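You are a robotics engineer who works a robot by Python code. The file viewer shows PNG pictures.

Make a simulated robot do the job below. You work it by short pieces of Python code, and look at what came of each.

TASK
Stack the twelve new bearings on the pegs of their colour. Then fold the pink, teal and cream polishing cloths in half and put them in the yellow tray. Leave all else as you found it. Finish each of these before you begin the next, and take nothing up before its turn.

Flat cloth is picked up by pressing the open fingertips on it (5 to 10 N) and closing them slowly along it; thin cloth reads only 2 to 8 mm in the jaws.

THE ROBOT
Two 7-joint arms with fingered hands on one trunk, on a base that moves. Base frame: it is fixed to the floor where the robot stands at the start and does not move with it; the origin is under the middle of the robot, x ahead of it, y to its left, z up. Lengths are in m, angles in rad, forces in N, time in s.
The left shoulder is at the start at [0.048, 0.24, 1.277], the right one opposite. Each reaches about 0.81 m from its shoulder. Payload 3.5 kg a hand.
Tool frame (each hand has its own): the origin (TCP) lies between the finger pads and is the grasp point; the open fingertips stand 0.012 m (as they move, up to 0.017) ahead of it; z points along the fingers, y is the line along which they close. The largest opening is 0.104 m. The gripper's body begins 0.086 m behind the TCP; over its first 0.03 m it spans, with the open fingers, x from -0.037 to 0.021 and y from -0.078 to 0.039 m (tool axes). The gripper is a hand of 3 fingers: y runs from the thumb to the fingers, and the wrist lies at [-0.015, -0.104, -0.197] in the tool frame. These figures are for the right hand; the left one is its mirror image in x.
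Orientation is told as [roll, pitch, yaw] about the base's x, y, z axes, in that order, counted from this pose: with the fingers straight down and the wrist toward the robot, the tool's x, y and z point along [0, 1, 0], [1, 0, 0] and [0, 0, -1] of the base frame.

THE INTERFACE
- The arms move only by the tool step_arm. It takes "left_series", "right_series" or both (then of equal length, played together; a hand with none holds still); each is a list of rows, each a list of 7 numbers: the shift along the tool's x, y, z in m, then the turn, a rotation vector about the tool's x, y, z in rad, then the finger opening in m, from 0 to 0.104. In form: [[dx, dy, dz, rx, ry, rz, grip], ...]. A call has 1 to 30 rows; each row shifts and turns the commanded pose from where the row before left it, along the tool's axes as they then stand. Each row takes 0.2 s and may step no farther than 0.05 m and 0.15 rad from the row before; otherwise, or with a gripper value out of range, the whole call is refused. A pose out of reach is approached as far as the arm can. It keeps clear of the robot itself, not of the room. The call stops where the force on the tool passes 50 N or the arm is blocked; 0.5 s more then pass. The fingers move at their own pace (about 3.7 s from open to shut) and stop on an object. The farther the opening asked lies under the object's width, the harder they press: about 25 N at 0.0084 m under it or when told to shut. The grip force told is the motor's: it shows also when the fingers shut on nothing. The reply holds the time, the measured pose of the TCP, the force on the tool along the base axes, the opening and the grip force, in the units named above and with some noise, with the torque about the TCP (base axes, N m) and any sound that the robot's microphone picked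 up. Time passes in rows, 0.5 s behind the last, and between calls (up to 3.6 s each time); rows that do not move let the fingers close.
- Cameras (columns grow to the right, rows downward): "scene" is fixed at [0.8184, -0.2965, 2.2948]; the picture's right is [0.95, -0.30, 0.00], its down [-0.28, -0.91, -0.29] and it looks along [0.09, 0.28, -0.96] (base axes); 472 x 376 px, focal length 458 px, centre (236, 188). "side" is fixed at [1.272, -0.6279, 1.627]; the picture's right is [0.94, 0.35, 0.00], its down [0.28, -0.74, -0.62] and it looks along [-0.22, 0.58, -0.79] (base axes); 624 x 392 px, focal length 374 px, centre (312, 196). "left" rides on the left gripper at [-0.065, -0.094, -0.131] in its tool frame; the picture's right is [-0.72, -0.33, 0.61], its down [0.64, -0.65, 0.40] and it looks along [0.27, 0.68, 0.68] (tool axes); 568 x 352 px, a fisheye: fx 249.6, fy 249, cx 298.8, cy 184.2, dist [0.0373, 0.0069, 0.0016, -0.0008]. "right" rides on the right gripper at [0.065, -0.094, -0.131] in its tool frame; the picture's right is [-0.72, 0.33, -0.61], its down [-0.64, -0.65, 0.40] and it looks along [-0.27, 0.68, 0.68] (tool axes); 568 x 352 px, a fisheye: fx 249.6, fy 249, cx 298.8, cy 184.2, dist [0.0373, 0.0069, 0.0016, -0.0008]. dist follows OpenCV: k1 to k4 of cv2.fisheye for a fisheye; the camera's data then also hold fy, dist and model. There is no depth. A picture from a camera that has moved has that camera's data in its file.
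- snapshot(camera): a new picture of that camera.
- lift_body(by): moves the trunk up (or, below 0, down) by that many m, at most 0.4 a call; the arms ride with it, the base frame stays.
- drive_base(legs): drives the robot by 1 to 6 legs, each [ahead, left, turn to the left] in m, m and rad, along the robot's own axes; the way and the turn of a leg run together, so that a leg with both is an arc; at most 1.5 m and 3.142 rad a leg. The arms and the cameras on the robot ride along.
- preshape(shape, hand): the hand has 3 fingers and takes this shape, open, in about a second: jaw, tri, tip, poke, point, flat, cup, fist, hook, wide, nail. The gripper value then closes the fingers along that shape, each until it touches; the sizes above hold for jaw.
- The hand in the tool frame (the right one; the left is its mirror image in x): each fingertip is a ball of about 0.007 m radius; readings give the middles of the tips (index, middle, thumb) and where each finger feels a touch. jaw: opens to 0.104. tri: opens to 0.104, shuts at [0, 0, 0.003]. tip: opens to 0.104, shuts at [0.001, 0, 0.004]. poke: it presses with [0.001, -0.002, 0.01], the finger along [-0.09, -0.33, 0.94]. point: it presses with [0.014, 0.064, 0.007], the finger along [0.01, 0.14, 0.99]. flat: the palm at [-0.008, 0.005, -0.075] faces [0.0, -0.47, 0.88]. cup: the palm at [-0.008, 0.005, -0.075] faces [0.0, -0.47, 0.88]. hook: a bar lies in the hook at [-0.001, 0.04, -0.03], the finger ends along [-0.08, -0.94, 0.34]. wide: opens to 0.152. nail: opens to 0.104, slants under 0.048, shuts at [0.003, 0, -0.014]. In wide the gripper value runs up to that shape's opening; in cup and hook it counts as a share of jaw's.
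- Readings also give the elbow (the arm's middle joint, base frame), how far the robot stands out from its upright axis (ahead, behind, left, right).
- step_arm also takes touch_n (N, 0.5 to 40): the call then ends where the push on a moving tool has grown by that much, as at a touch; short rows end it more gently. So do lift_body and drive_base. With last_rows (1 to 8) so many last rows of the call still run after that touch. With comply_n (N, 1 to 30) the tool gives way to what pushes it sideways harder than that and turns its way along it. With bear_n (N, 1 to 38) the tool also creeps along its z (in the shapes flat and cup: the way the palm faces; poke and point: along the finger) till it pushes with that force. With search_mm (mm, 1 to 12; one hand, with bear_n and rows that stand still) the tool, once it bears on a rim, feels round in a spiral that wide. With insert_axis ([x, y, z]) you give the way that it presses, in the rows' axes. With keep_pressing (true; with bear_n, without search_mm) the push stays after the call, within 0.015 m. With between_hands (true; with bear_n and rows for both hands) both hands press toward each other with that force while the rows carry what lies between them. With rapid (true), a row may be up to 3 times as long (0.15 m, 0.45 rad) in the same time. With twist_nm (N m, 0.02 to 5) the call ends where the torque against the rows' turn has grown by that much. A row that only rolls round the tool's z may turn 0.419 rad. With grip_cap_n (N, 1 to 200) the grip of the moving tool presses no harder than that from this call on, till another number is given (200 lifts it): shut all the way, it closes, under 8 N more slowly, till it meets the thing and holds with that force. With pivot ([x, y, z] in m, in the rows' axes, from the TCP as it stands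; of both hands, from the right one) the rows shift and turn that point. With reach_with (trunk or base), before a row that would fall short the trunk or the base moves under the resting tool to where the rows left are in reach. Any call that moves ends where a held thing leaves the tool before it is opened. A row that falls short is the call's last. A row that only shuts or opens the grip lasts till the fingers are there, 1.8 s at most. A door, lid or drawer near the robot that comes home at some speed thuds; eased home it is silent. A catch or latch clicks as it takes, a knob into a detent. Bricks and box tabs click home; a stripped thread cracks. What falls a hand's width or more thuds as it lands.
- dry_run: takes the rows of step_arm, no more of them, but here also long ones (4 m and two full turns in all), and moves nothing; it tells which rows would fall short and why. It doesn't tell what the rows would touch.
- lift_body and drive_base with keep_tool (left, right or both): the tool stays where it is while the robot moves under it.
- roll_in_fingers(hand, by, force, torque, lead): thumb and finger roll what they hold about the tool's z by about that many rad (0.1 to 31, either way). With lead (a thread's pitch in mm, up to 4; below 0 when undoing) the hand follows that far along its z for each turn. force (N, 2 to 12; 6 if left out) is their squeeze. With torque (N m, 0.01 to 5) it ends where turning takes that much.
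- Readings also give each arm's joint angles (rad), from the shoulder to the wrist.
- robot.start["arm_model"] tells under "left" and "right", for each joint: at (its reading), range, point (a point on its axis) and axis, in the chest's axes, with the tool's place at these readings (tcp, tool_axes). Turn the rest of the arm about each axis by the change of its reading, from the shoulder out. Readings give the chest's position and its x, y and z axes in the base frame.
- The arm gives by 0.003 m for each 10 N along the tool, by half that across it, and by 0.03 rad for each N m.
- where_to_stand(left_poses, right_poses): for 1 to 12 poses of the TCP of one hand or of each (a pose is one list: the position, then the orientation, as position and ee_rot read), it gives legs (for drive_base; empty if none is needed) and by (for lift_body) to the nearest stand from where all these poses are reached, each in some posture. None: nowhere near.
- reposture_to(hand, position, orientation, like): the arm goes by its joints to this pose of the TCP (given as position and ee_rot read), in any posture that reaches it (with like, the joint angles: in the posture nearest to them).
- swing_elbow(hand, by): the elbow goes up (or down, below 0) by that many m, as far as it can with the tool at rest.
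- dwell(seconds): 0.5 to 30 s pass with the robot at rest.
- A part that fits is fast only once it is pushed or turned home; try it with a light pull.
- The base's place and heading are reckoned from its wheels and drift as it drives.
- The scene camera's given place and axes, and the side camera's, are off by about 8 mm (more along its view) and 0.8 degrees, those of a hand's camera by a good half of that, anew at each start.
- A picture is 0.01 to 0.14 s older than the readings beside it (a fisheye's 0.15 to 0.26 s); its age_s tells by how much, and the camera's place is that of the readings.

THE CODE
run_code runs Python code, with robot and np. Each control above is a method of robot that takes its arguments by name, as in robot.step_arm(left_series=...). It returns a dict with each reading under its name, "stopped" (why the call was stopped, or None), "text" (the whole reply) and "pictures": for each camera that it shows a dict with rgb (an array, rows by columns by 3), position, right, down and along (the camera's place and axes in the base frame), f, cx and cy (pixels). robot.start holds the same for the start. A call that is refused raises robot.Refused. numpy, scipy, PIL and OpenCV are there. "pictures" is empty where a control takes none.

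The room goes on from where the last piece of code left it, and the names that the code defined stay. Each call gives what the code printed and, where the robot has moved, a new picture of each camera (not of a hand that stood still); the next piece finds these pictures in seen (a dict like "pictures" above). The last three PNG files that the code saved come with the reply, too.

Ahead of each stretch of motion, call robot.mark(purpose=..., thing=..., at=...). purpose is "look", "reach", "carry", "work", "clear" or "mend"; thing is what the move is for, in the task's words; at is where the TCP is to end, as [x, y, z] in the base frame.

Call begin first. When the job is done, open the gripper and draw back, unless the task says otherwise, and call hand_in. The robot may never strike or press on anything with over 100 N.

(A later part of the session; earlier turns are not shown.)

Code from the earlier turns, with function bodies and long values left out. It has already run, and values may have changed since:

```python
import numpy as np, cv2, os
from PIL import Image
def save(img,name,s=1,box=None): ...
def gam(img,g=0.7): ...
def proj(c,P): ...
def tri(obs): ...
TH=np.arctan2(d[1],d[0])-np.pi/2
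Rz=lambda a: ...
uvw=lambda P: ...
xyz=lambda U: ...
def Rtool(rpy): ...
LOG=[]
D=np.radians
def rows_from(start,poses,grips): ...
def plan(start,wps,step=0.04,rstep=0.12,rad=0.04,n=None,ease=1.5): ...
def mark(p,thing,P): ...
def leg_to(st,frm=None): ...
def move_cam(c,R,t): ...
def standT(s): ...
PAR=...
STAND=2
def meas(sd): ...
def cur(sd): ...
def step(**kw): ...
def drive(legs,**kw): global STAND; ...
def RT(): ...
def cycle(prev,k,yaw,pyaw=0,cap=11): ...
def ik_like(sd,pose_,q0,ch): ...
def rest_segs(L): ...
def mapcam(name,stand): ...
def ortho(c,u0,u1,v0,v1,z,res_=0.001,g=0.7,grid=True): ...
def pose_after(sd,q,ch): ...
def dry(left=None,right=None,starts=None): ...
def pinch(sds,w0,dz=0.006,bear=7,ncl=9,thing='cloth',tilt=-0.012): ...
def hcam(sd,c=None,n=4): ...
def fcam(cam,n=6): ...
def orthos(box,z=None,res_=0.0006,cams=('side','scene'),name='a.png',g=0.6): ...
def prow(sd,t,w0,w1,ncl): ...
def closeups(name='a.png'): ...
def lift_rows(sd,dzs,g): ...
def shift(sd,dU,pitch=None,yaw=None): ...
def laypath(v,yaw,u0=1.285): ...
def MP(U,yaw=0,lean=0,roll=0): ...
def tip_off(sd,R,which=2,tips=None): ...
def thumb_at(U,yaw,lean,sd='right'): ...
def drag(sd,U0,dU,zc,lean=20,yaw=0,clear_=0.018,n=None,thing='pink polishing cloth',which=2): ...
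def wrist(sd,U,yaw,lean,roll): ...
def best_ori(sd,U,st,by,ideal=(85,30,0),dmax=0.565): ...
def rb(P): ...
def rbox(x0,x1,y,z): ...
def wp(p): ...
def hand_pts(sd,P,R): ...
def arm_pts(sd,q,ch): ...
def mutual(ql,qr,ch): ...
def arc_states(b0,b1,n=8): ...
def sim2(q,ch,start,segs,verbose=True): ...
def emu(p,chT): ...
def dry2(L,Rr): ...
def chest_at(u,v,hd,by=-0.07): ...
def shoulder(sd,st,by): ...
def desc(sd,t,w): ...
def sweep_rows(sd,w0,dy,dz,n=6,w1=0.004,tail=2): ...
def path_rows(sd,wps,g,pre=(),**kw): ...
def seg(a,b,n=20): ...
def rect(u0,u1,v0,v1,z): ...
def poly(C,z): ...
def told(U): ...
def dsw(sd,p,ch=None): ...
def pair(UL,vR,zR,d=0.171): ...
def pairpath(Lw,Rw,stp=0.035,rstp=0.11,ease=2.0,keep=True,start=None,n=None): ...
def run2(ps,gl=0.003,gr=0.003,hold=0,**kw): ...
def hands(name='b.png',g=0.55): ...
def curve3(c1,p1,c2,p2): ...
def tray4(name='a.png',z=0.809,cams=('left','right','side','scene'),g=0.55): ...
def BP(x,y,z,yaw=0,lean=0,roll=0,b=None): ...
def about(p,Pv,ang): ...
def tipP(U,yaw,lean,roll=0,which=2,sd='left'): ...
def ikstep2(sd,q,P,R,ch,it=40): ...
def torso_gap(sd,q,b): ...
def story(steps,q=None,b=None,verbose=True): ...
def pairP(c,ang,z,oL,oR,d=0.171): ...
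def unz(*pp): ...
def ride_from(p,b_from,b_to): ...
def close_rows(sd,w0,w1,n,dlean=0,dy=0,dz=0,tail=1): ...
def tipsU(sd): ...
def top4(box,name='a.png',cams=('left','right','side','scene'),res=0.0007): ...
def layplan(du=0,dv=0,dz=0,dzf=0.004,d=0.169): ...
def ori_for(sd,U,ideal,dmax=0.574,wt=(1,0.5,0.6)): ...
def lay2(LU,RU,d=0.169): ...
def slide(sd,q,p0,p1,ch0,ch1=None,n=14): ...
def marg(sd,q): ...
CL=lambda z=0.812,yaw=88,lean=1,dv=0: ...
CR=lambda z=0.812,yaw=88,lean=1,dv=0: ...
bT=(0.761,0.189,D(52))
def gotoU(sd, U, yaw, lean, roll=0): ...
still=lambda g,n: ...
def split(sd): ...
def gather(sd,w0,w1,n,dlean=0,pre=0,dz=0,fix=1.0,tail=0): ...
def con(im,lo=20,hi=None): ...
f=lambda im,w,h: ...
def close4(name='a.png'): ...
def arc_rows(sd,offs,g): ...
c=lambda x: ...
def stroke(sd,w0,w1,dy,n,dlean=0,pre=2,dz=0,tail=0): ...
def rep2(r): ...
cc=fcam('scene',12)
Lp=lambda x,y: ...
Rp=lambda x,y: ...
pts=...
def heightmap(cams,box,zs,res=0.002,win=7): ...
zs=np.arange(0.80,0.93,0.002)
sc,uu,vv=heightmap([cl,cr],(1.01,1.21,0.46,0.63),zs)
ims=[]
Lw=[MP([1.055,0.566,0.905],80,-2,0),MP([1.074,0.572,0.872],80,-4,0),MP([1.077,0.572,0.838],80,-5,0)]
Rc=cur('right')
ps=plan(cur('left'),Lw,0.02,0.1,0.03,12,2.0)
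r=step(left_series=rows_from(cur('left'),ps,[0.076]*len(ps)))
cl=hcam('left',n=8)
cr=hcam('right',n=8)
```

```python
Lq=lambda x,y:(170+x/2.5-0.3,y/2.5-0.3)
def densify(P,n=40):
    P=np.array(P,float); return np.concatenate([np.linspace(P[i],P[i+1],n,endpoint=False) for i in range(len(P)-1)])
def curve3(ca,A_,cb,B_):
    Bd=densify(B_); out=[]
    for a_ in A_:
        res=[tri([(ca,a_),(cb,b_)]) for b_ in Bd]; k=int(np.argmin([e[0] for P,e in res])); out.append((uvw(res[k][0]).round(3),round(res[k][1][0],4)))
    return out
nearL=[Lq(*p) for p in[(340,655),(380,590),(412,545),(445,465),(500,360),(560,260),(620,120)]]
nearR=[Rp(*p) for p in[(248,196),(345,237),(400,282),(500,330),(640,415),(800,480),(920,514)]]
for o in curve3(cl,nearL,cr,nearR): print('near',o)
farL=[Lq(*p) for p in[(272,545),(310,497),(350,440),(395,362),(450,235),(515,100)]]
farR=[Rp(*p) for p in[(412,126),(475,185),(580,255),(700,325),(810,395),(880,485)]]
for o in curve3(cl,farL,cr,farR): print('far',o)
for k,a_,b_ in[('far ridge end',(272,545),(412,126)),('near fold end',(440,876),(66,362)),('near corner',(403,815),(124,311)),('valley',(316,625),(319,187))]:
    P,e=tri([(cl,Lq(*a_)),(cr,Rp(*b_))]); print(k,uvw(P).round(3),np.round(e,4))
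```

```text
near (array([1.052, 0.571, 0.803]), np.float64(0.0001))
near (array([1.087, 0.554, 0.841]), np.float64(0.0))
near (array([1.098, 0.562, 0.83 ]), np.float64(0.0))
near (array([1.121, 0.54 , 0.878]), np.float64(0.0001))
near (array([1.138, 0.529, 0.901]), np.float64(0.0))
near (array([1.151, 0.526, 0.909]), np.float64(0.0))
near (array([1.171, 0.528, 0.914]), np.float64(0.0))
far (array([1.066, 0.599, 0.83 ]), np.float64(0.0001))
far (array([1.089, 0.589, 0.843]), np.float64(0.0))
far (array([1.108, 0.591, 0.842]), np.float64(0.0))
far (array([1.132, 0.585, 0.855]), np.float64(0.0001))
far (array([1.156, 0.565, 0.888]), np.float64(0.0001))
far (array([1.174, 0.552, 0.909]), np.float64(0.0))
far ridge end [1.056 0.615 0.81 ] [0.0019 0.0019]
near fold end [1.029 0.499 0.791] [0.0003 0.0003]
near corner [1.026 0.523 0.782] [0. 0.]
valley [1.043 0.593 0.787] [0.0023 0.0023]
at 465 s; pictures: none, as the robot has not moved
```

```python
l0=[l for l in LOG if l.get('clock')==459.4][-1]
P0,R0=np.array(l0['left_position']),Rtool(l0['left_ee_rot']); P1,R1=meas('left')
Rm,tm=standT(PAR['s_%d'%STAND]); Rr=Rm@R0@R1.T@Rm.T; tr=(Rm@P0+tm)-Rr@(Rm@P1+tm)
cl0=move_cam(cl,Rr,tr); print(uvw(cl0['position']),uvw(cl['position']))
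for k,a_,b_,c_ in[('far ridge end',(272,545),(75,748),(412,126)),('near fold end',(440,876),(268,1086),(66,362)),('near corner',(403,815),(222,1030),(124,311)),('valley',(316,625),(126,838),(319,187)),('bulge',(947,318),(774,535),(668,808))]:
    P,e=tri([(cl,Lq(*a_)),(cl0,Lp(*b_))]); P2,e2=tri([(cl,Lq(*a_)),(cl0,Lp(*b_)),(cr,Rp(*c_))]); print(k,uvw(P).round(3),np.round(e,4),uvw(P2).round(3),np.round(e2,4))
near0=[Lp(*p) for p in[(137,895),(210,770),(297,655),(400,510),(470,405),(530,260)]]
for o in curve3(cl,nearL,cl0,near0): print('near',o)
far0=[Lp(*p) for p in[(75,748),(150,680),(230,580),(310,465),(380,360),(450,270)]]
for o in curve3(cl,farL,cl0,far0): print('far',o)
```

```text
[1.0802 0.4288 1.0605] [1.1252 0.4803 0.9695]
far ridge end [1.058 0.615 0.811] [0.0004 0.0004] [1.059 0.611 0.816] [0.0019 0.0002 0.0021]
near fold end [1.039 0.497 0.809] [0.0001 0.0001] [1.038 0.496 0.81 ] [0.0013 0.0011 0.0023]
near corner [1.038 0.518 0.804] [0.0002 0.0002] [1.037 0.517 0.805] [0.0012 0.001  0.0022]
valley [1.051 0.584 0.803] [0.0008 0.0008] [1.051 0.58  0.808] [0.0024 0.0004 0.0026]
bulge [1.218 0.489 0.833] [0.0008 0.0008] [1.211 0.487 0.843] [0.0025 0.0005 0.0023]
near (array([1.056, 0.566, 0.812]), np.float64(0.0))
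near (array([1.071, 0.585, 0.787]), np.float64(0.0))
near (array([1.081, 0.616, 0.74 ]), np.float64(0.0001))
near (array([1.121, 0.555, 0.855]), np.float64(0.0001))
near (array([1.141, 0.539, 0.887]), np.float64(0.0))
near (array([1.158, 0.537, 0.894]), np.float64(0.0001))
near (array([1.172, 0.53 , 0.912]), np.float64(0.0))
far (array([1.063, 0.606, 0.822]), np.float64(0.0))
far (array([1.089, 0.589, 0.843]), np.float64(0.0))
far (array([1.108, 0.591, 0.843]), np.float64(0.0001))
far (array([1.132, 0.585, 0.855]), np.float64(0.0001))
far (array([1.157, 0.569, 0.884]), np.float64(0.0))
far (array([1.177, 0.557, 0.905]), np.float64(0.0))
at 465 s; pictures: none, as the robot has not moved
```

```python
A1=MP([1.079,0.576,0.823],80,-4,0); A2=MP([1.079,0.575,0.819],80,0,0)
p1=plan(cur('left'),[A1],0.02,0.1,0.03,3,1.0); p2=plan(A1,[A2],0.02,0.1,0.03,13,0.5)
gs=[0.076]*3+list(np.linspace(0.076,0.003,14)[1:])
mark('mend','cream polishing cloth',A2[0])
r=step(left_series=rows_from(cur('left'),p1+p2+[A2]*2,gs+[0.003]*2),grip_cap_n=8); rep2(r)
cl=hcam('left',n=8); cr=hcam('right',n=8)
Image.fromarray(np.concatenate([f(con(cl['f32'][0:352,170:568],5),995,880),f(con(cr['f32'][20:340,20:380],5),990,880)],1)).save('a.png')
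```

```text
t 468.4 None
  left [1.0714 0.5752 0.8194] F [0.5, 0.3, 0.5] w 0.0053 gf 7.0 elb [0.78 0.53 1.1 ] tips [[1.085, 0.579, 0.816], [1.069, 0.583, 0.817], [1.077, 0.566, 0.818]]
  right [1.2015 0.5291 0.9397] F [0.1, 0.1, 0.5] w 0.0011 gf 8.1 elb [1.18 0.16 1.03] tips [[1.203, 0.536, 0.935], [1.22, 0.534, 0.937], [1.208, 0.522, 0.937]]
at 469 s; pictures: scene, left, side, a.png
```

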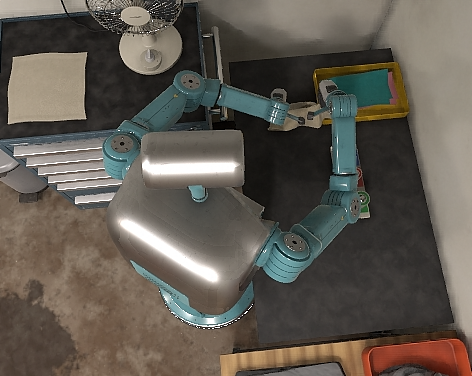

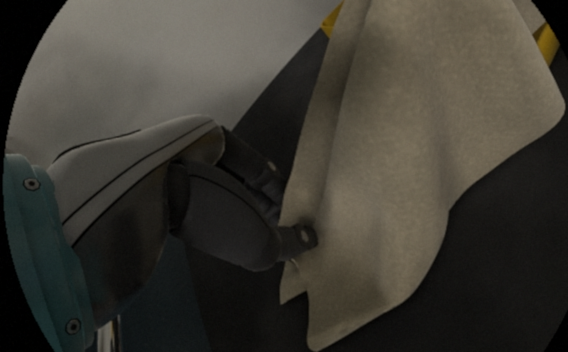

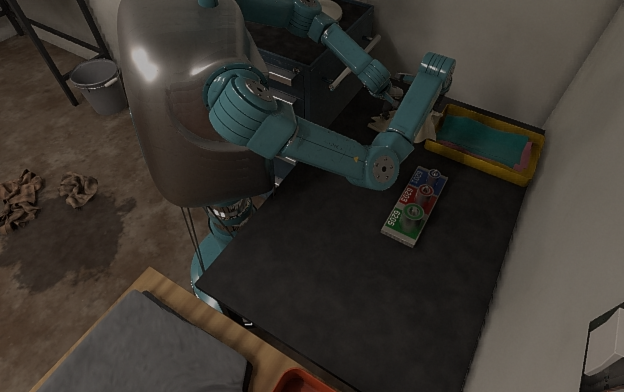

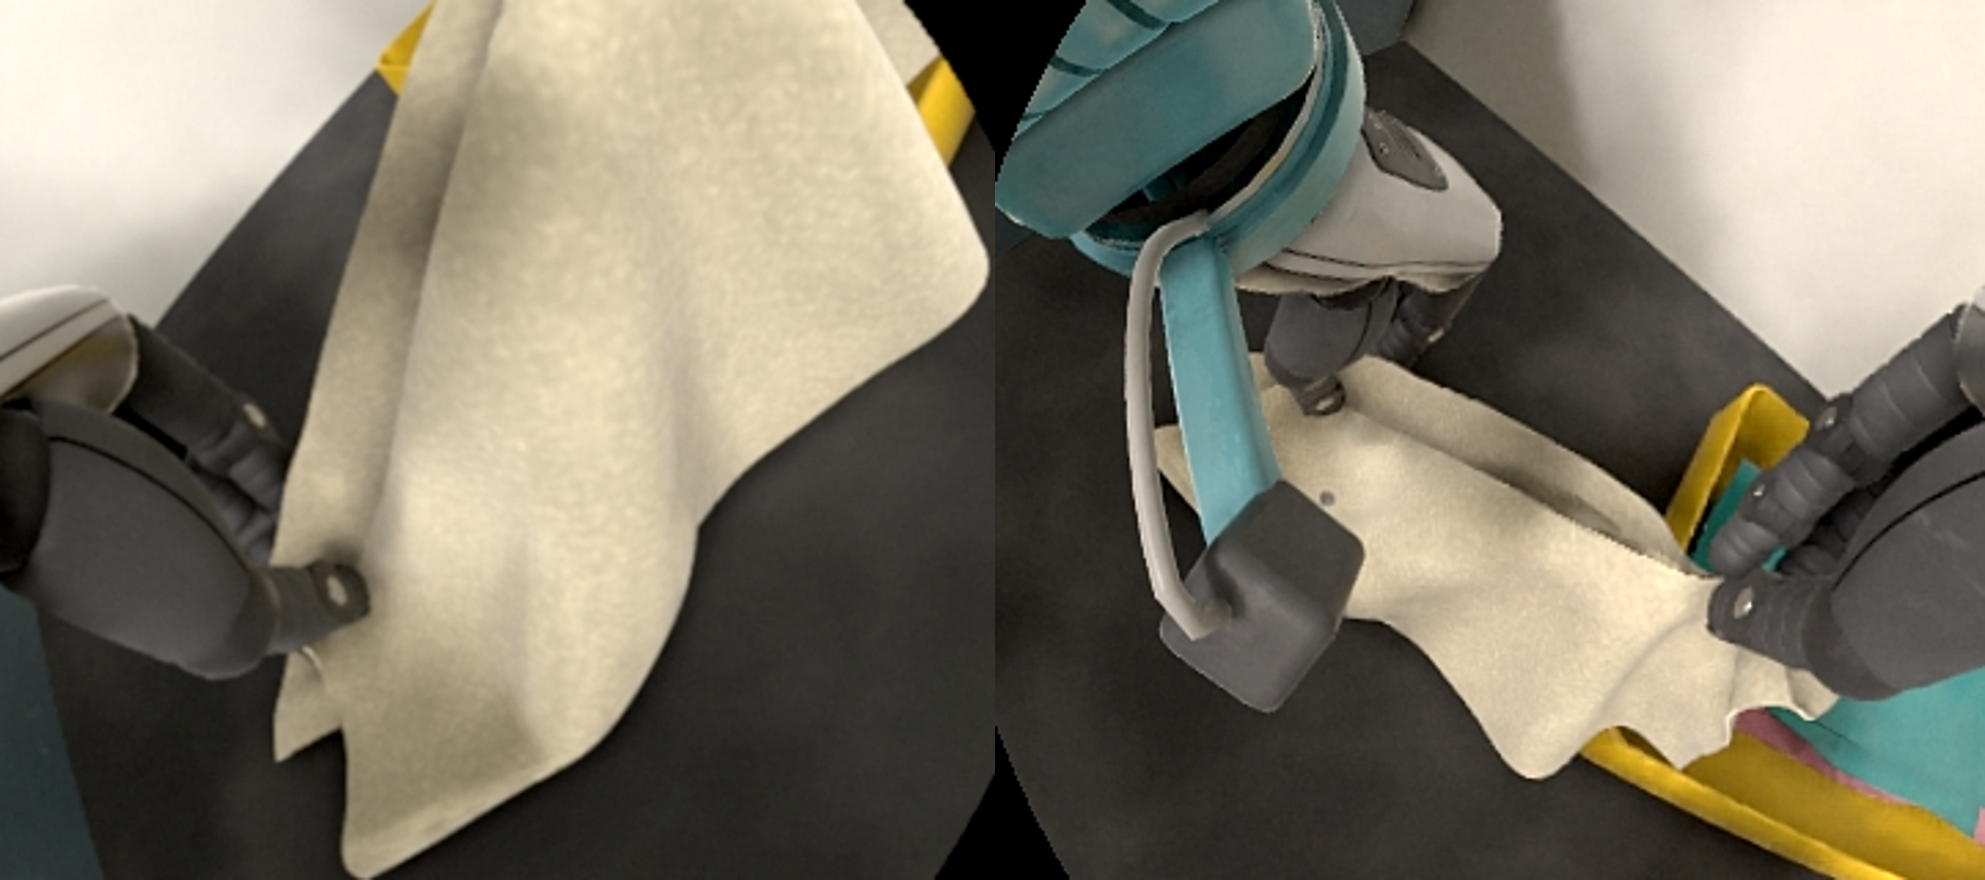

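```python
cl=hcam('left',n=16); cr=hcam('right',n=16); cc=fcam('scene',16); cs=fcam('side',16)
Image.fromarray(np.concatenate([ortho(c_,0.99,1.19,0.44,0.64,0.805,0.0004,0.5) for c_ in(cl,cr,cc)],1)).save('c.png')
Image.fromarray(np.concatenate([f(con(cl['f32'][170:352,240:450],5),945,819),f(con(cs['f32'][100:160,350:420],5),955,819)],1)).save('a.png')
```

```text
at 469 s; pictures: c.png, a.png
```

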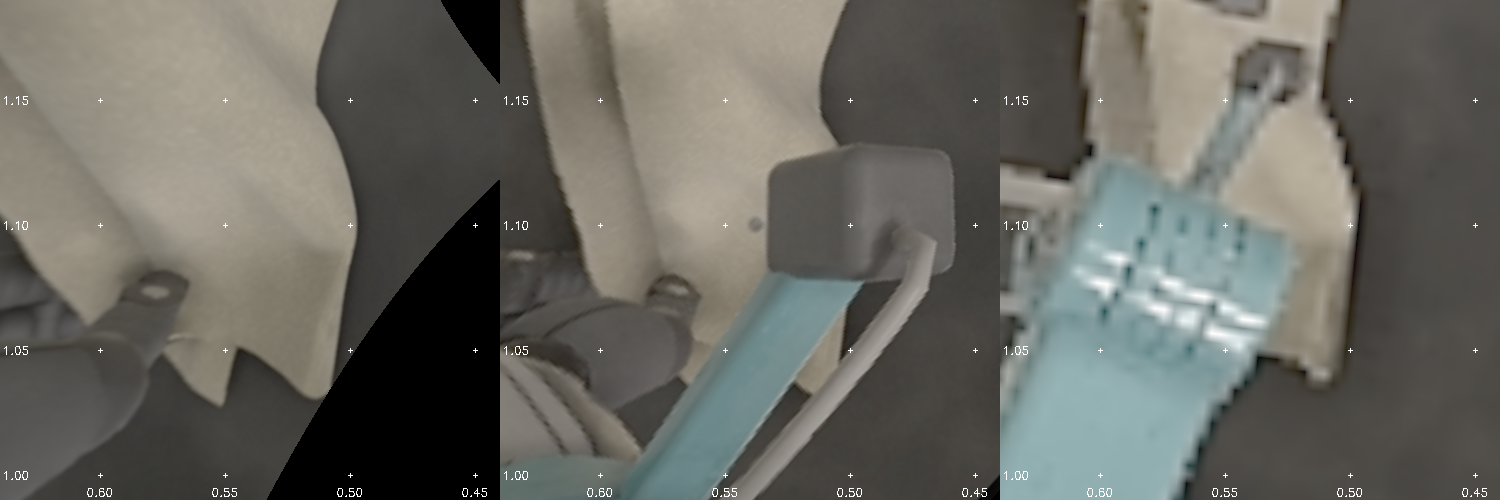

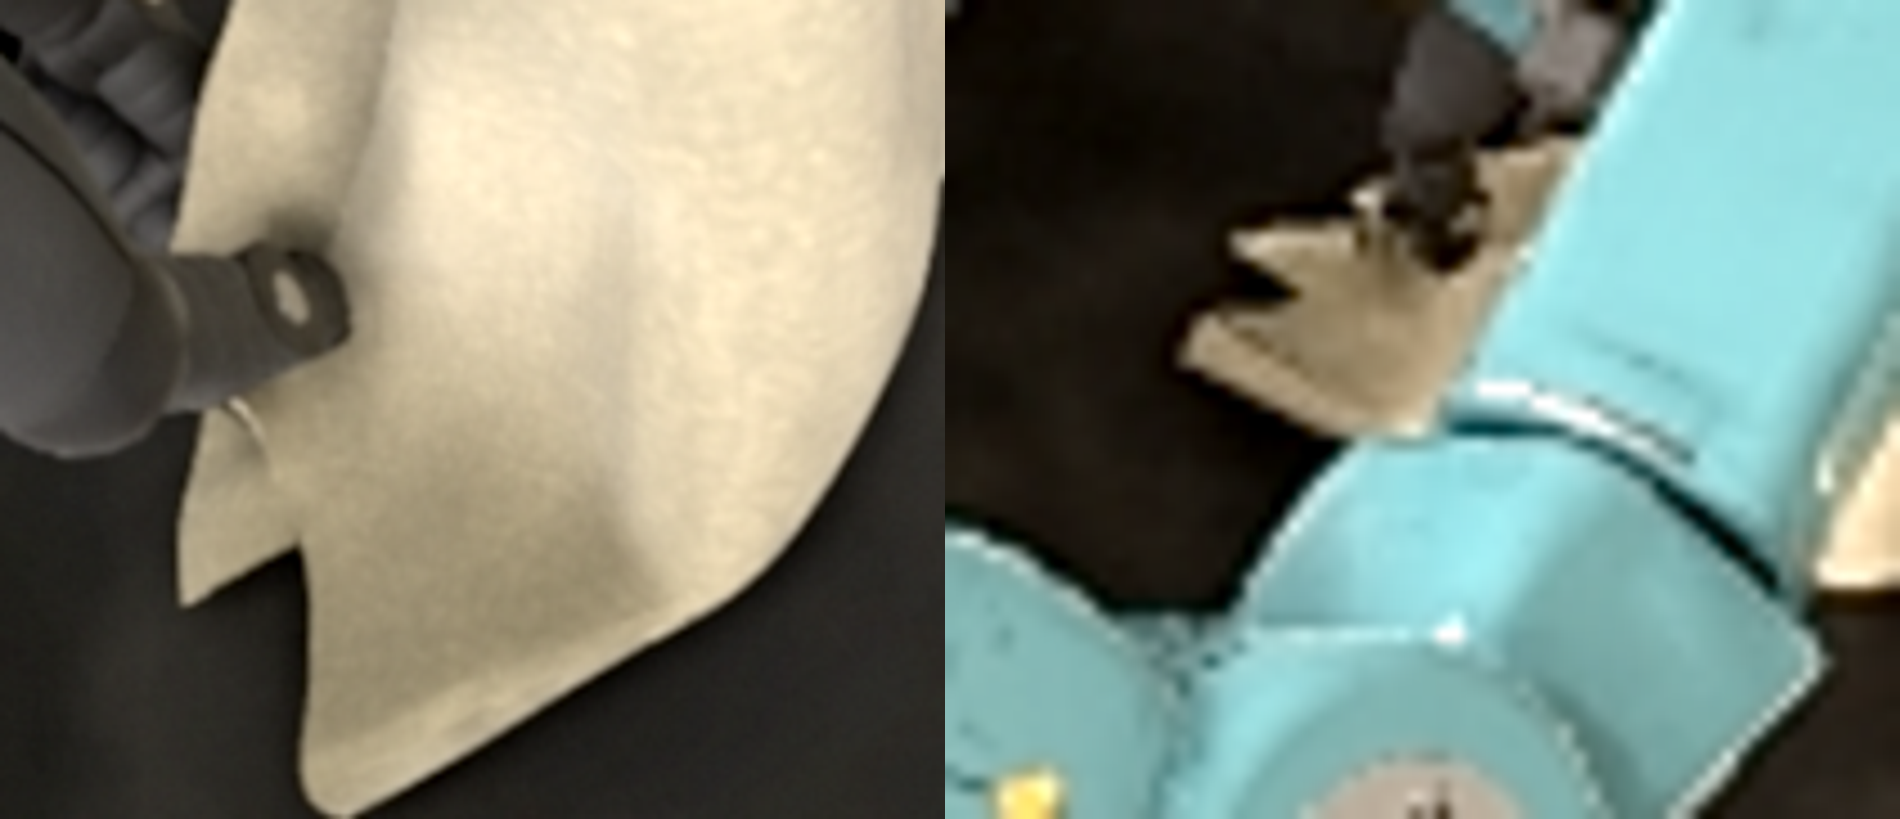

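```python
L_=[MP([1.050,0.566,0.875],81,1,0),MP([1.012,0.545,0.935],84,2,0)]
R_=[MP([1.205,0.531,0.94],87,3,-1),MP([1.186,0.538,0.94],88,2,0)]
q,w=story([('go',(L_,R_))])
ps=pairpath(L_,R_,stp=0.016,ease=2.5,keep=False); print([round(float(np.linalg.norm(a[0]-b[0])),3) for a,b in zip(ps['left'],ps['right'])])
print(dry2(ps['left'],ps['right'])[:2])
mark('mend','cream polishing cloth',L_[-1][0])
a={sd+'_series':rows_from(cur(sd),ps[sd],[g]*len(ps[sd])) for sd,g in(('left',0.0),('right',0.0))}
r=step(**a); rep2(r)
```

```text
go cab/fan/wall/mutual/torso [0.051 0.07  0.283 0.007 0.131] err 0.0002 
   L [1.01 0.55 0.93] elb [0.73 0.56 1.15] [ 1.51  0.31 -1.61  1.79  0.76 -1.82  1.98] 
   R [1.18 0.54 0.94] elb [1.17 0.17 1.03] [ 1.01  0.21 -0.65  1.41  0.67 -1.33  0.03]
[0.182, 0.18, 0.176, 0.173, 0.172, 0.172, 0.172, 0.172, 0.172, 0.173, 0.174, 0.174]
['every row is in reach']
t 471.6 None
  left [1.0058 0.5461 0.9346] F [0.4, 0.4, 0.2] w 0.0023 gf 8.2 elb [0.73 0.57 1.15] tips [[1.02, 0.55, 0.931], [1.002, 0.552, 0.932], [1.012, 0.537, 0.933]]
  right [1.1802 0.5377 0.9406] F [0.7, -0.3, 0.5] w 0.0011 gf 8.0 elb [1.17 0.17 1.03] tips [[1.182, 0.545, 0.936], [1.199, 0.543, 0.938], [1.186, 0.53, 0.938]]
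at 472 s; pictures: scene, right, left, side
```

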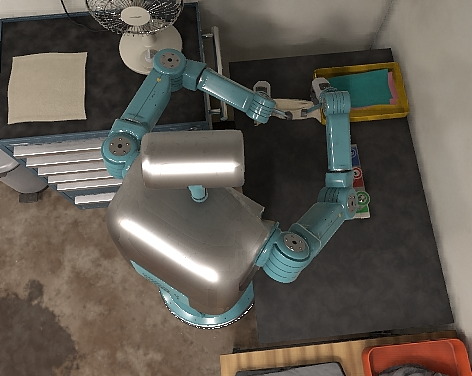

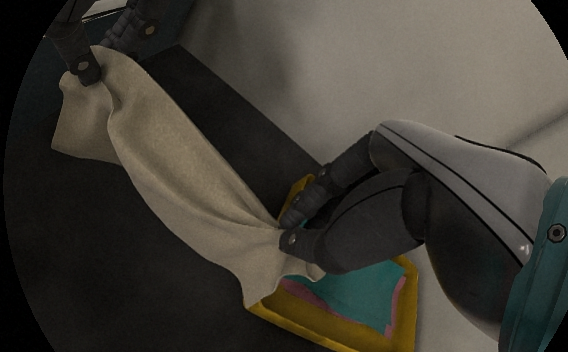

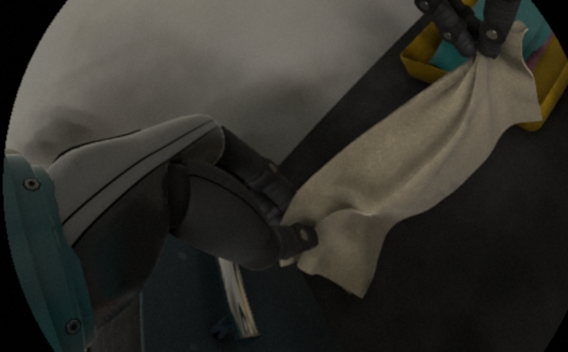

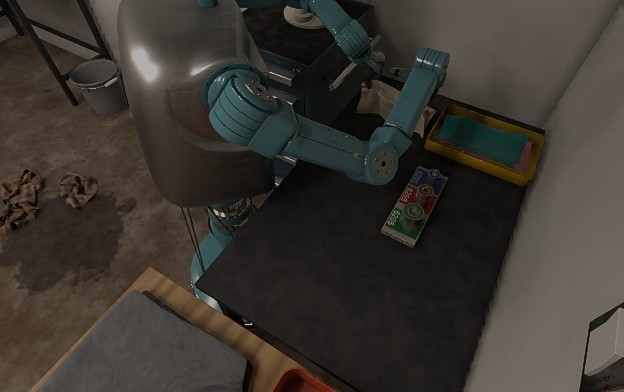

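```python
cl=hcam('left',n=8); cr=hcam('right',n=8); cs=fcam('side',12)
save(np.concatenate([gam(cl['rgb'],0.5),gam(cr['rgb'],0.5)],0),'b.png',s=2)
save(con(cs['f32'][60:180,320:470],5),'a.png',s=7)
```

```text
at 472 s; pictures: b.png, a.png
```

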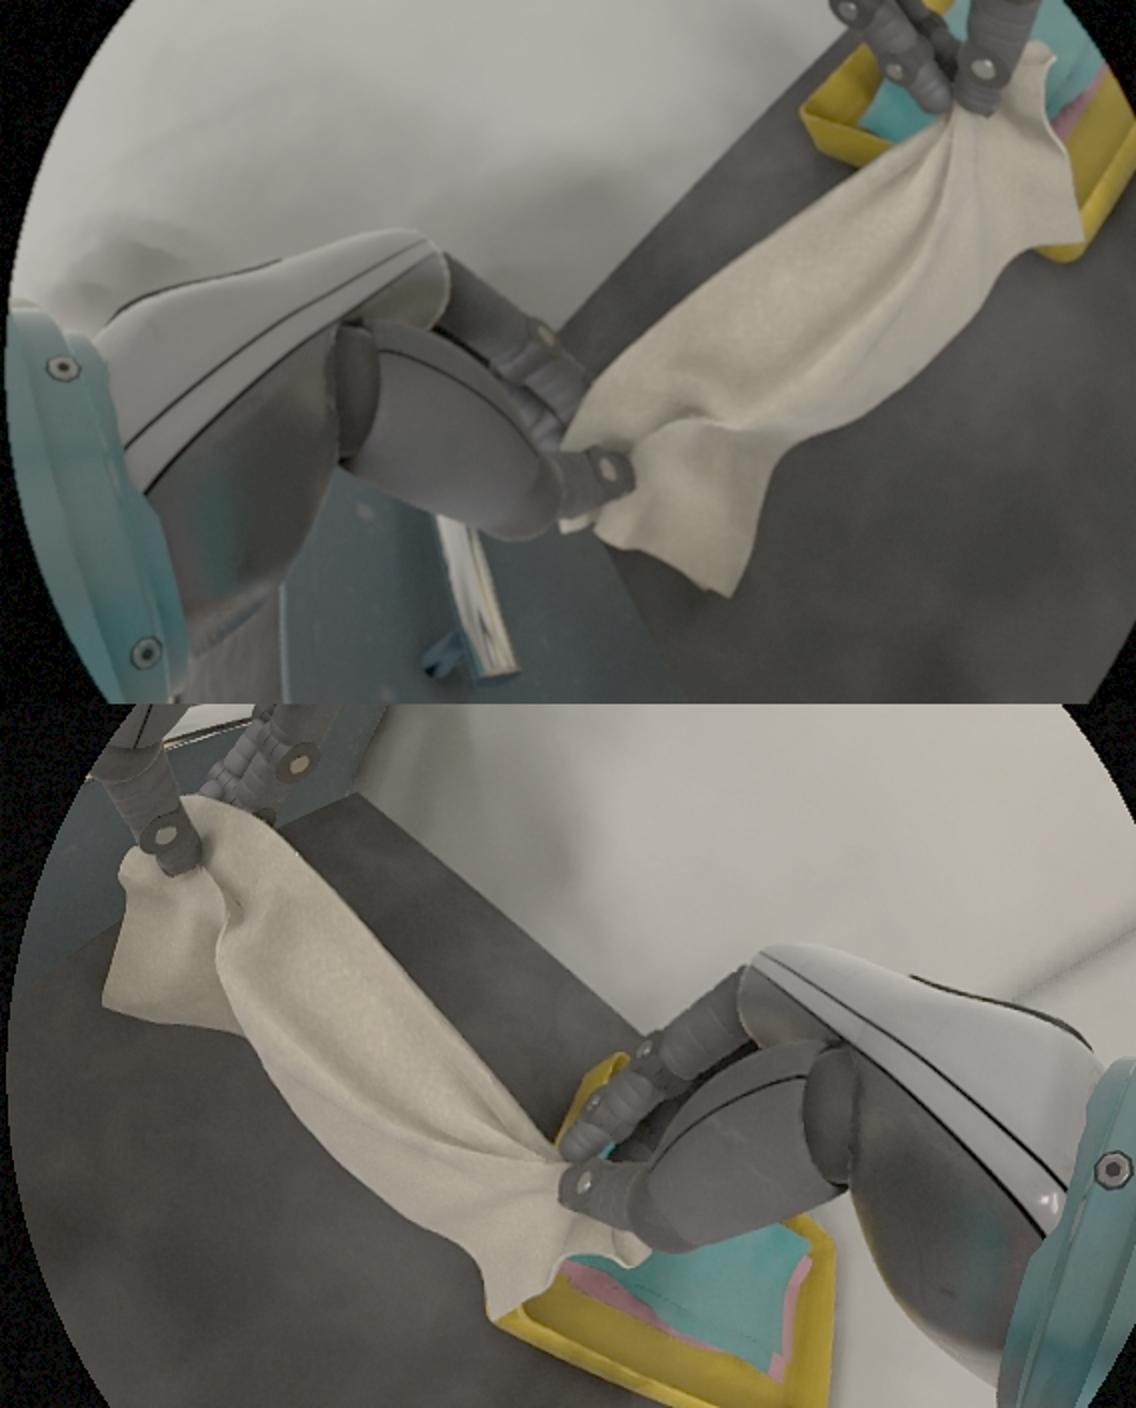

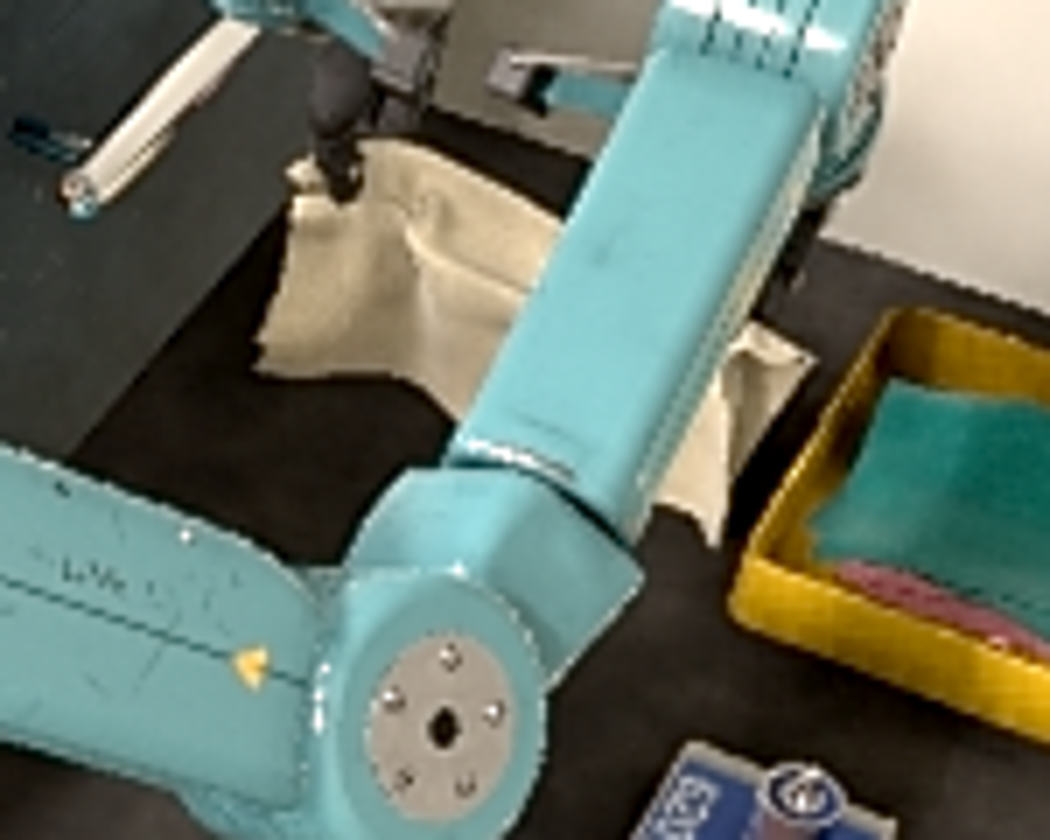

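```python
Lh=lambda x,y:(x/2-0.25,y/2-0.25); Rh=lambda x,y:(x/2-0.25,(y-704)/2-0.25); Sh=lambda x,y:(320+x/7-0.43,60+y/7-0.43)
for k,obs in {'near L':[(cl,Lh(730,597)),(cr,Rh(102,1006)),(cs,Sh(255,370))],'far L':[(cl,Lh(703,587)),(cs,Sh(257,343))],'near R':[(cl,Lh(1082,241)),(cr,Rh(493,1321)),(cs,Sh(715,548))],'fan R':[(cl,Lh(1054,58)),(cr,Rh(637,1268)),(cs,Sh(815,357))],'left end':[(cl,Lh(562,532)),(cs,Sh(290,172))],'left bulge':[(cl,Lh(594,530)),(cr,Rh(118,872))]}.items():
    P,e=tri(obs); print(k,uvw(P).round(3),np.round(e,4))
edgeS=[Sh(*p) for p in[(300,378),(350,375),(400,375),(430,392),(460,420),(655,507),(690,517)]]
edgeL=[Lh(*p) for p in[(730,597),(752,545),(765,490),(780,458),(800,440),(850,420),(905,385),(960,330),(1003,272),(1030,251),(1082,241)]]
for o in curve3(cs,edgeS,cl,edgeL): print('near edge',o)
topS=[Sh(*p) for p in[(400,138),(450,152),(500,178),(555,212)]]
topL=[Lh(*p) for p in[(560,450),(592,385),(650,330),(730,262),(830,185),(940,118)]]
for o in curve3(cs,topS,cl,topL): print('top',o)
cc=fcam('scene',16); save(con(cc['f32'][75:140,245:335],5),'a.png',s=12)
Image.fromarray(np.concatenate([f(con(cl['f32'][180:320,260:420],5),960,840),f(con(cr['f32'][30:190,30:190],5),840,840)],1)).save('b.png')
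```

```text
near L [0.992 0.508 0.846] [0.0031 0.0031 0.0014]
far L [0.986 0.521 0.847] [0.0005 0.0005]
near R [1.216 0.501 0.847] [0.0014 0.0018 0.0007]
fan R [1.225 0.522 0.933] [0.003  0.0045 0.0075]
left end [0.986 0.536 0.932] [0. 0.]
left bulge [1.005 0.516 0.939] [0.0054 0.0054]
near edge (array([1.008, 0.524, 0.835]), np.float64(0.0))
near edge (array([1.027, 0.537, 0.835]), np.float64(0.0002))
near edge (array([1.048, 0.548, 0.836]), np.float64(0.0))
near edge (array([1.062, 0.552, 0.83 ]), np.float64(0.0))
near edge (array([1.081, 0.544, 0.827]), np.float64(0.0001))
near edge (array([1.181, 0.53 , 0.832]), np.float64(0.0001))
near edge (array([1.199, 0.525, 0.839]), np.float64(0.0))
top (array([1.032, 0.541, 0.963]), np.float64(0.0))
top (array([1.059, 0.53 , 0.972]), np.float64(0.0))
top (array([1.081, 0.534, 0.965]), np.float64(0.0))
top (array([1.104, 0.546, 0.949]), np.float64(0.0))
at 472 s; pictures: a.png, b.png
```

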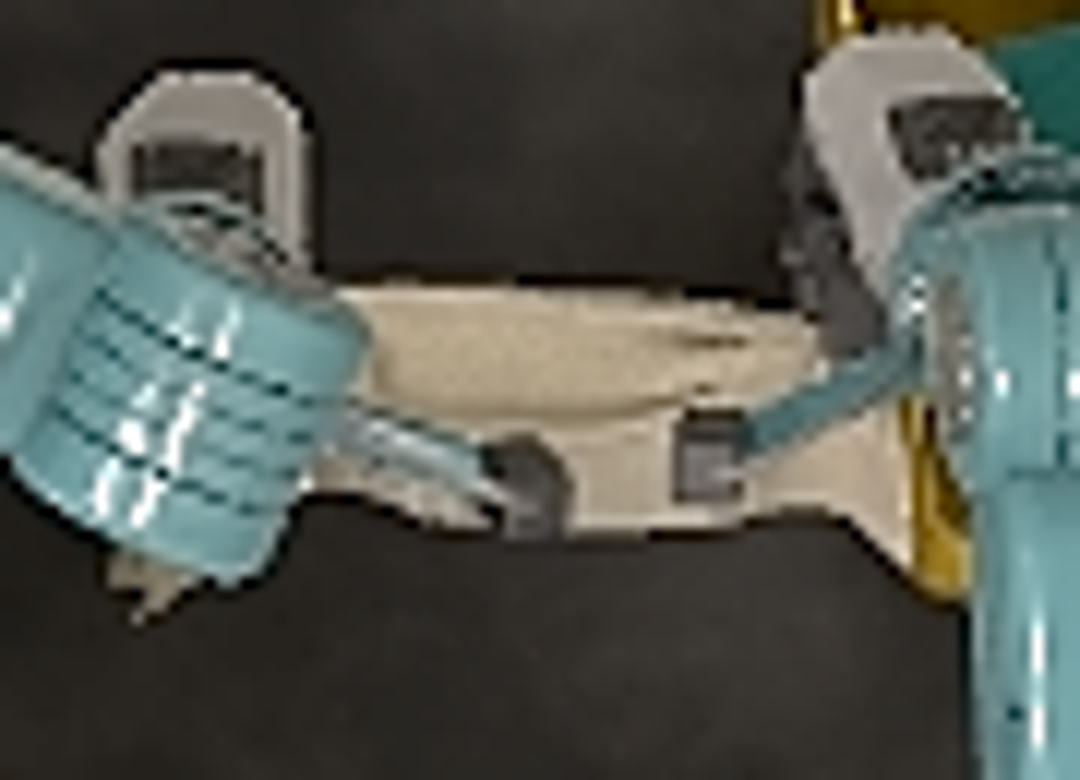

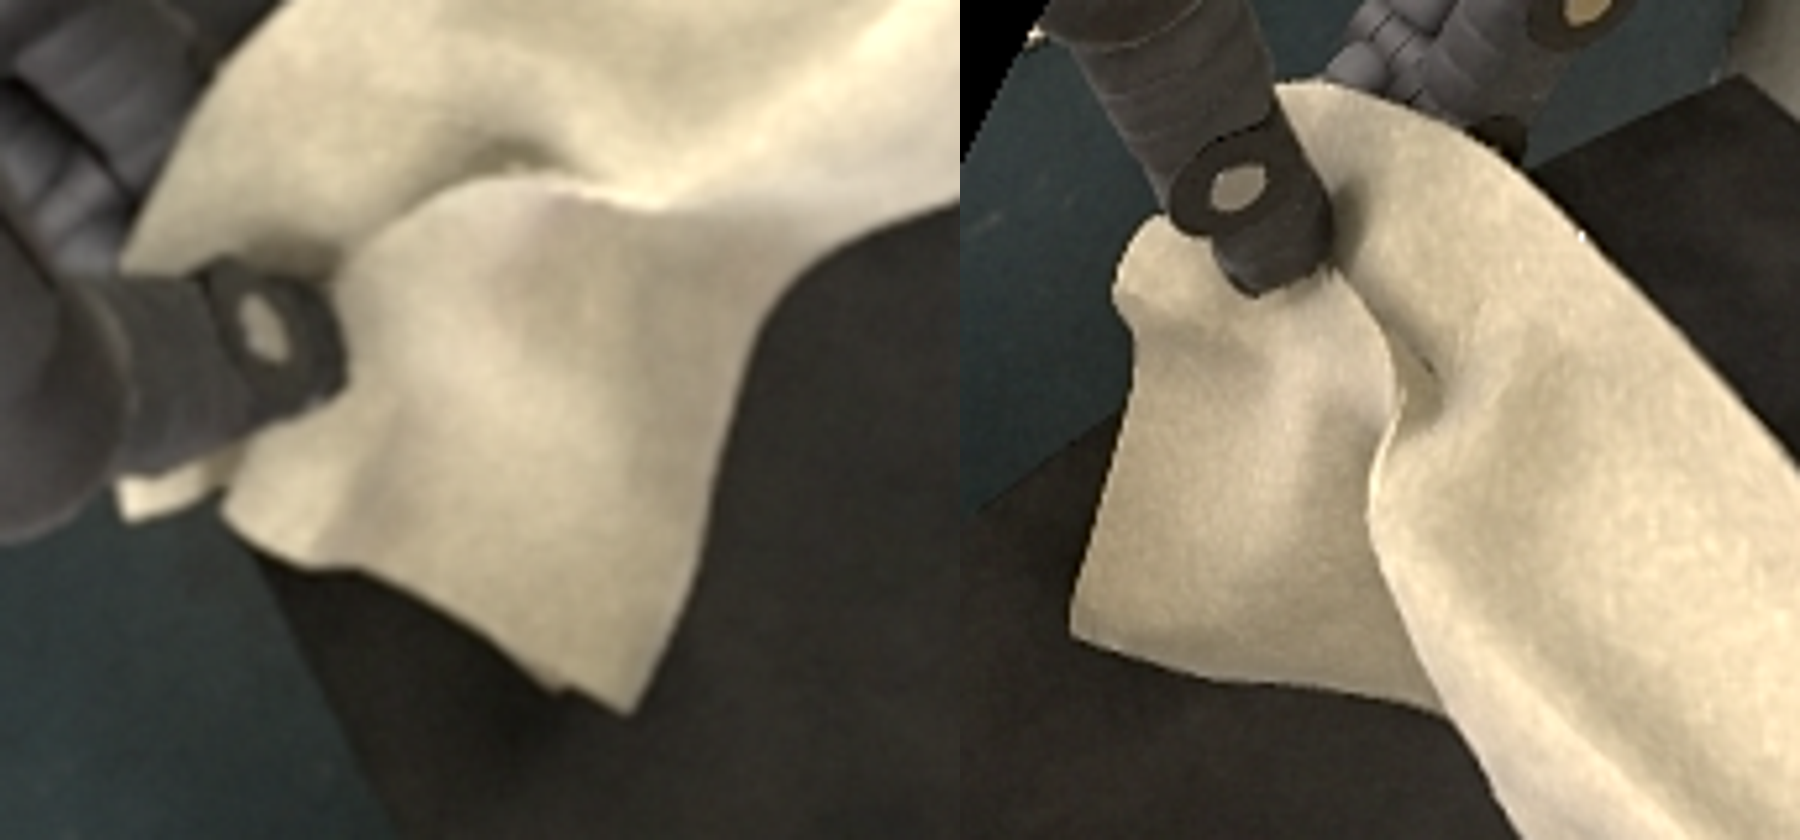

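```python
dd=0.174
LUa=[(1.10,0.505,0.955,75,4,-5),(1.262,0.468,0.948,61,9,-16),(1.275,0.474,0.905,62,13,-20)]
RUa=[(0.493,0.958,85,5,-3),(0.455,0.95,79,16,-9),(0.464,0.907,81,19,-11)]
La,Ra=lay2(LUa,RUa,dd)
LUb=[(1.284,0.606,0.872,66,19,-24),(1.283,0.640,0.862,66,20,-28),(1.283,0.636,0.842,64,19,-31)]
RUb=[(0.600,0.874,80,26,-17),(0.638,0.865,77,30,-25),(0.632,0.845,75,30,-27)]
Lb,Rb=lay2(LUb,RUb,dd)
q,w=story([('go',(La,Ra)),('ride',bT),('go',(Lb,Rb))])
ps=pairpath(La,Ra,stp=0.024,ease=3.0); t=dry2(ps['left'],ps['right']); print(len(ps['left']),t[:3])
if t[0]=='every row is in reach':
    mark('carry','cream polishing cloth',La[-1][0])
    a={sd+'_series':rows_from(cur(sd),ps[sd],[0.0]*len(ps[sd])) for sd in ps}
    r=step(**a); rep2(r)
    hands('b.png')
```

```text
go cab/fan/wall/mutual/torso [0.086 0.073 0.082 0.008 0.081] err 0.0001 
   L [1.27 0.47 0.91] elb [0.86 0.43 1.12] [ 1.4  -0.31 -1.69  0.83  0.43 -0.99  1.82] 
   R [1.44 0.46 0.91] elb [1.22 0.09 1.04] [ 0.94  0.49 -0.4   1.03  0.95 -0.78 -0.6 ]
ride cab/fan/wall/mutual/torso [0.078 0.128 0.075 0.073 0.081] err 0.0000 
   L [1.28 0.57 0.91] elb [0.87 0.52 1.12] [ 1.4  -0.31 -1.69  0.83  0.43 -0.99  1.82] 
   R [1.45 0.56 0.91] elb [1.23 0.18 1.04] [ 0.94  0.49 -0.4   1.03  0.95 -0.78 -0.6 ]
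go cab/fan/wall/mutual/torso [0.034 0.113 0.075 0.049 0.064] err 0.0002 
   L [1.28 0.64 0.84] elb [0.86 0.51 1.08] [ 1.24 -0.3  -1.79  0.49  0.07 -0.54  2.19] 
   R [1.45 0.63 0.84] elb [1.16 0.27 1.03] [ 0.97  0.1  -0.15  0.57  0.25 -0.15 -0.5 ]
16 ['every row is in reach']
t 475.7 None
  left [1.2679 0.4746 0.905 ] F [0.6, -0.7, -0.2] w 0.0023 gf 8.0 elb [0.86 0.44 1.11] tips [[1.284, 0.475, 0.905], [1.269, 0.484, 0.9], [1.272, 0.467, 0.901]]
  right [1.4415 0.4646 0.9068] F [0.2, -1.3, 1.2] w 0.0011 gf 8.3 elb [1.22 0.09 1.03] tips [[1.445, 0.473, 0.904], [1.461, 0.468, 0.908], [1.448, 0.459, 0.903]]
at 476 s; pictures: scene, right, left, side, b.png
```

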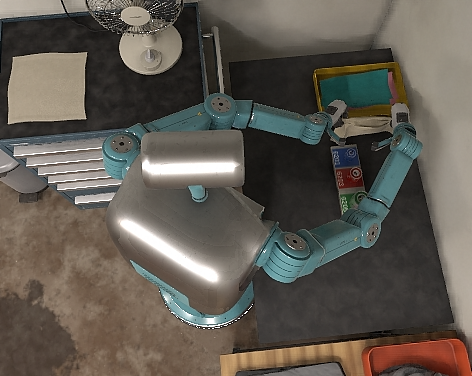

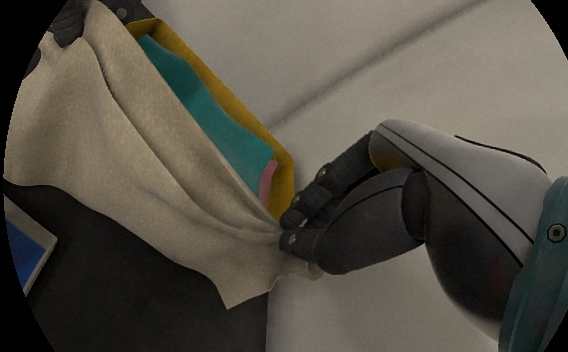

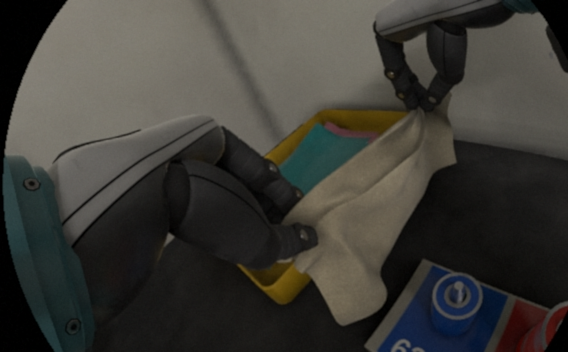

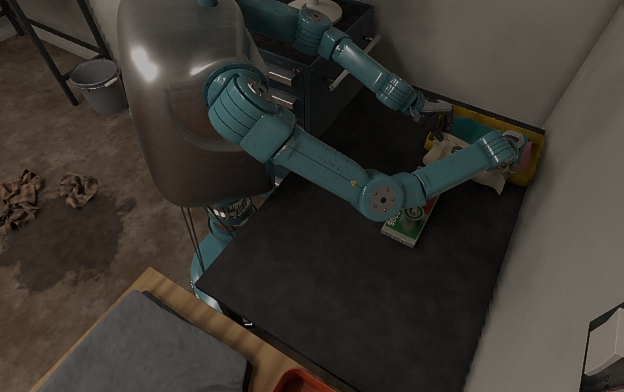

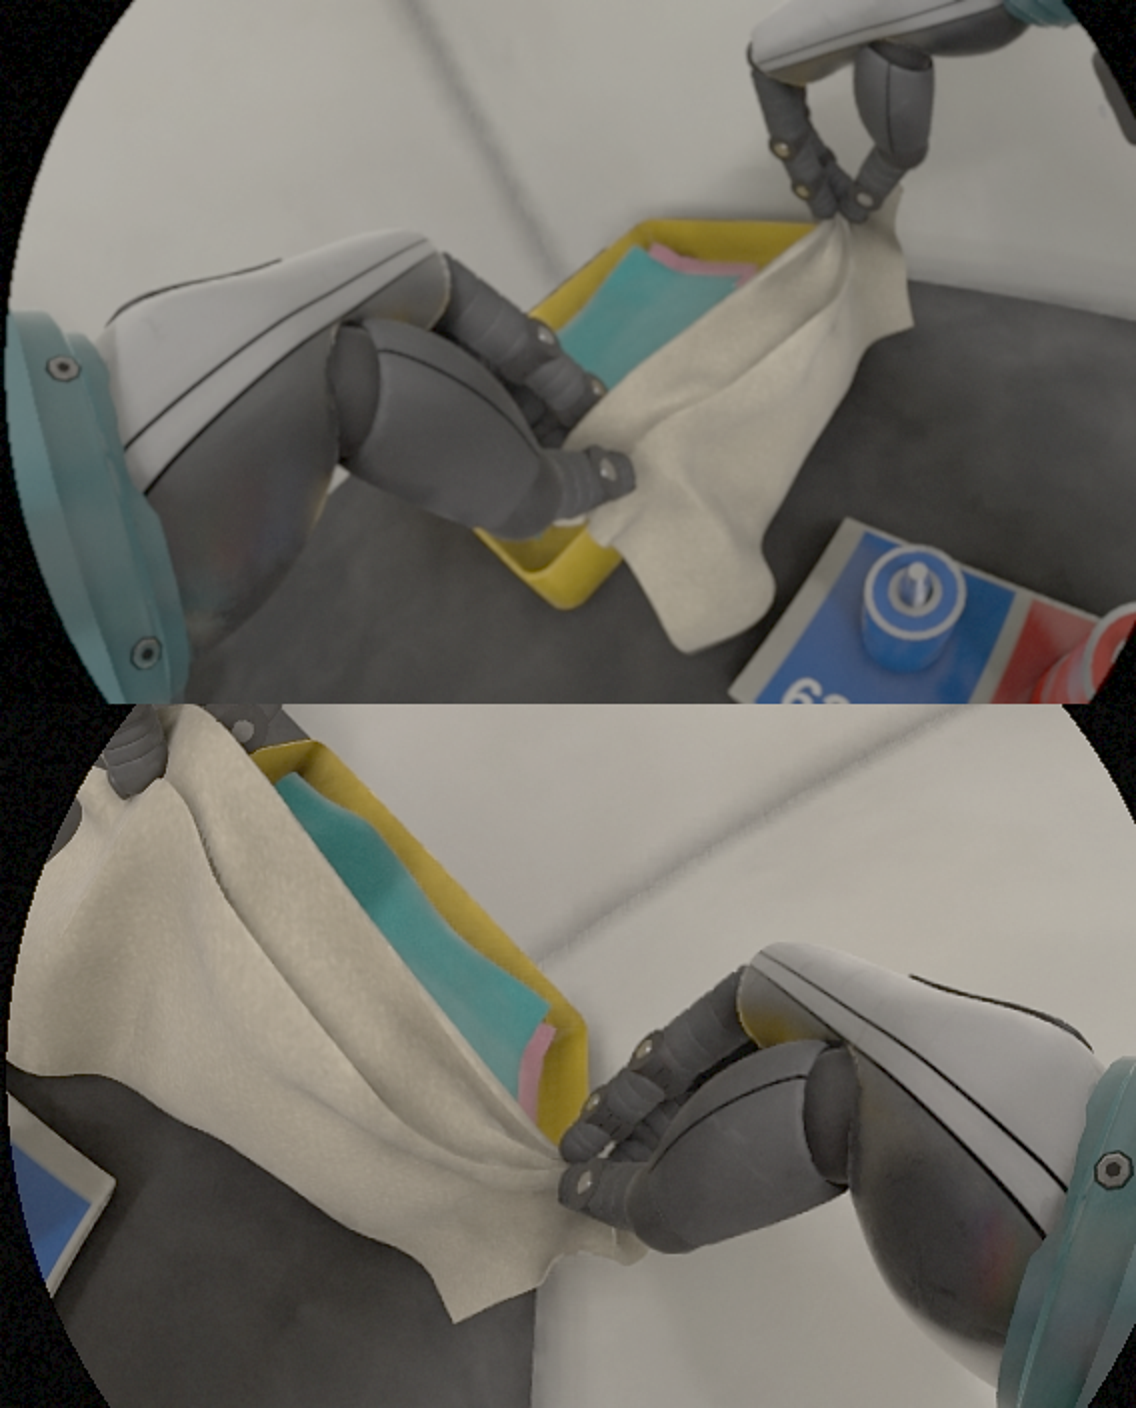

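```python
bT=(0.760,0.188,D(52))
mark('carry','cream polishing cloth',cur('left')[0]+Rz(TH)@[0.006,0.091,0])
r=drive([leg_to(bT)]); rep2(r)
hands('b.png')
```

```text
base [0.7581 0.1915] 52.19213478783888
t 477.6 None
  left [1.2728 0.5639 0.9047] F [0.7, -0.6, -0.6] w 0.0023 gf 8.0 elb [0.86 0.53 1.11] tips [[1.289, 0.565, 0.905], [1.274, 0.573, 0.899], [1.277, 0.557, 0.901]]
  right [1.4465 0.5539 0.9059] F [0.5, -0.9, 0.8] w 0.0011 gf 8.4 elb [1.23 0.18 1.03] tips [[1.45, 0.563, 0.903], [1.466, 0.558, 0.907], [1.453, 0.548, 0.902]]
at 479 s; pictures: scene, right, left, side, b.png
```

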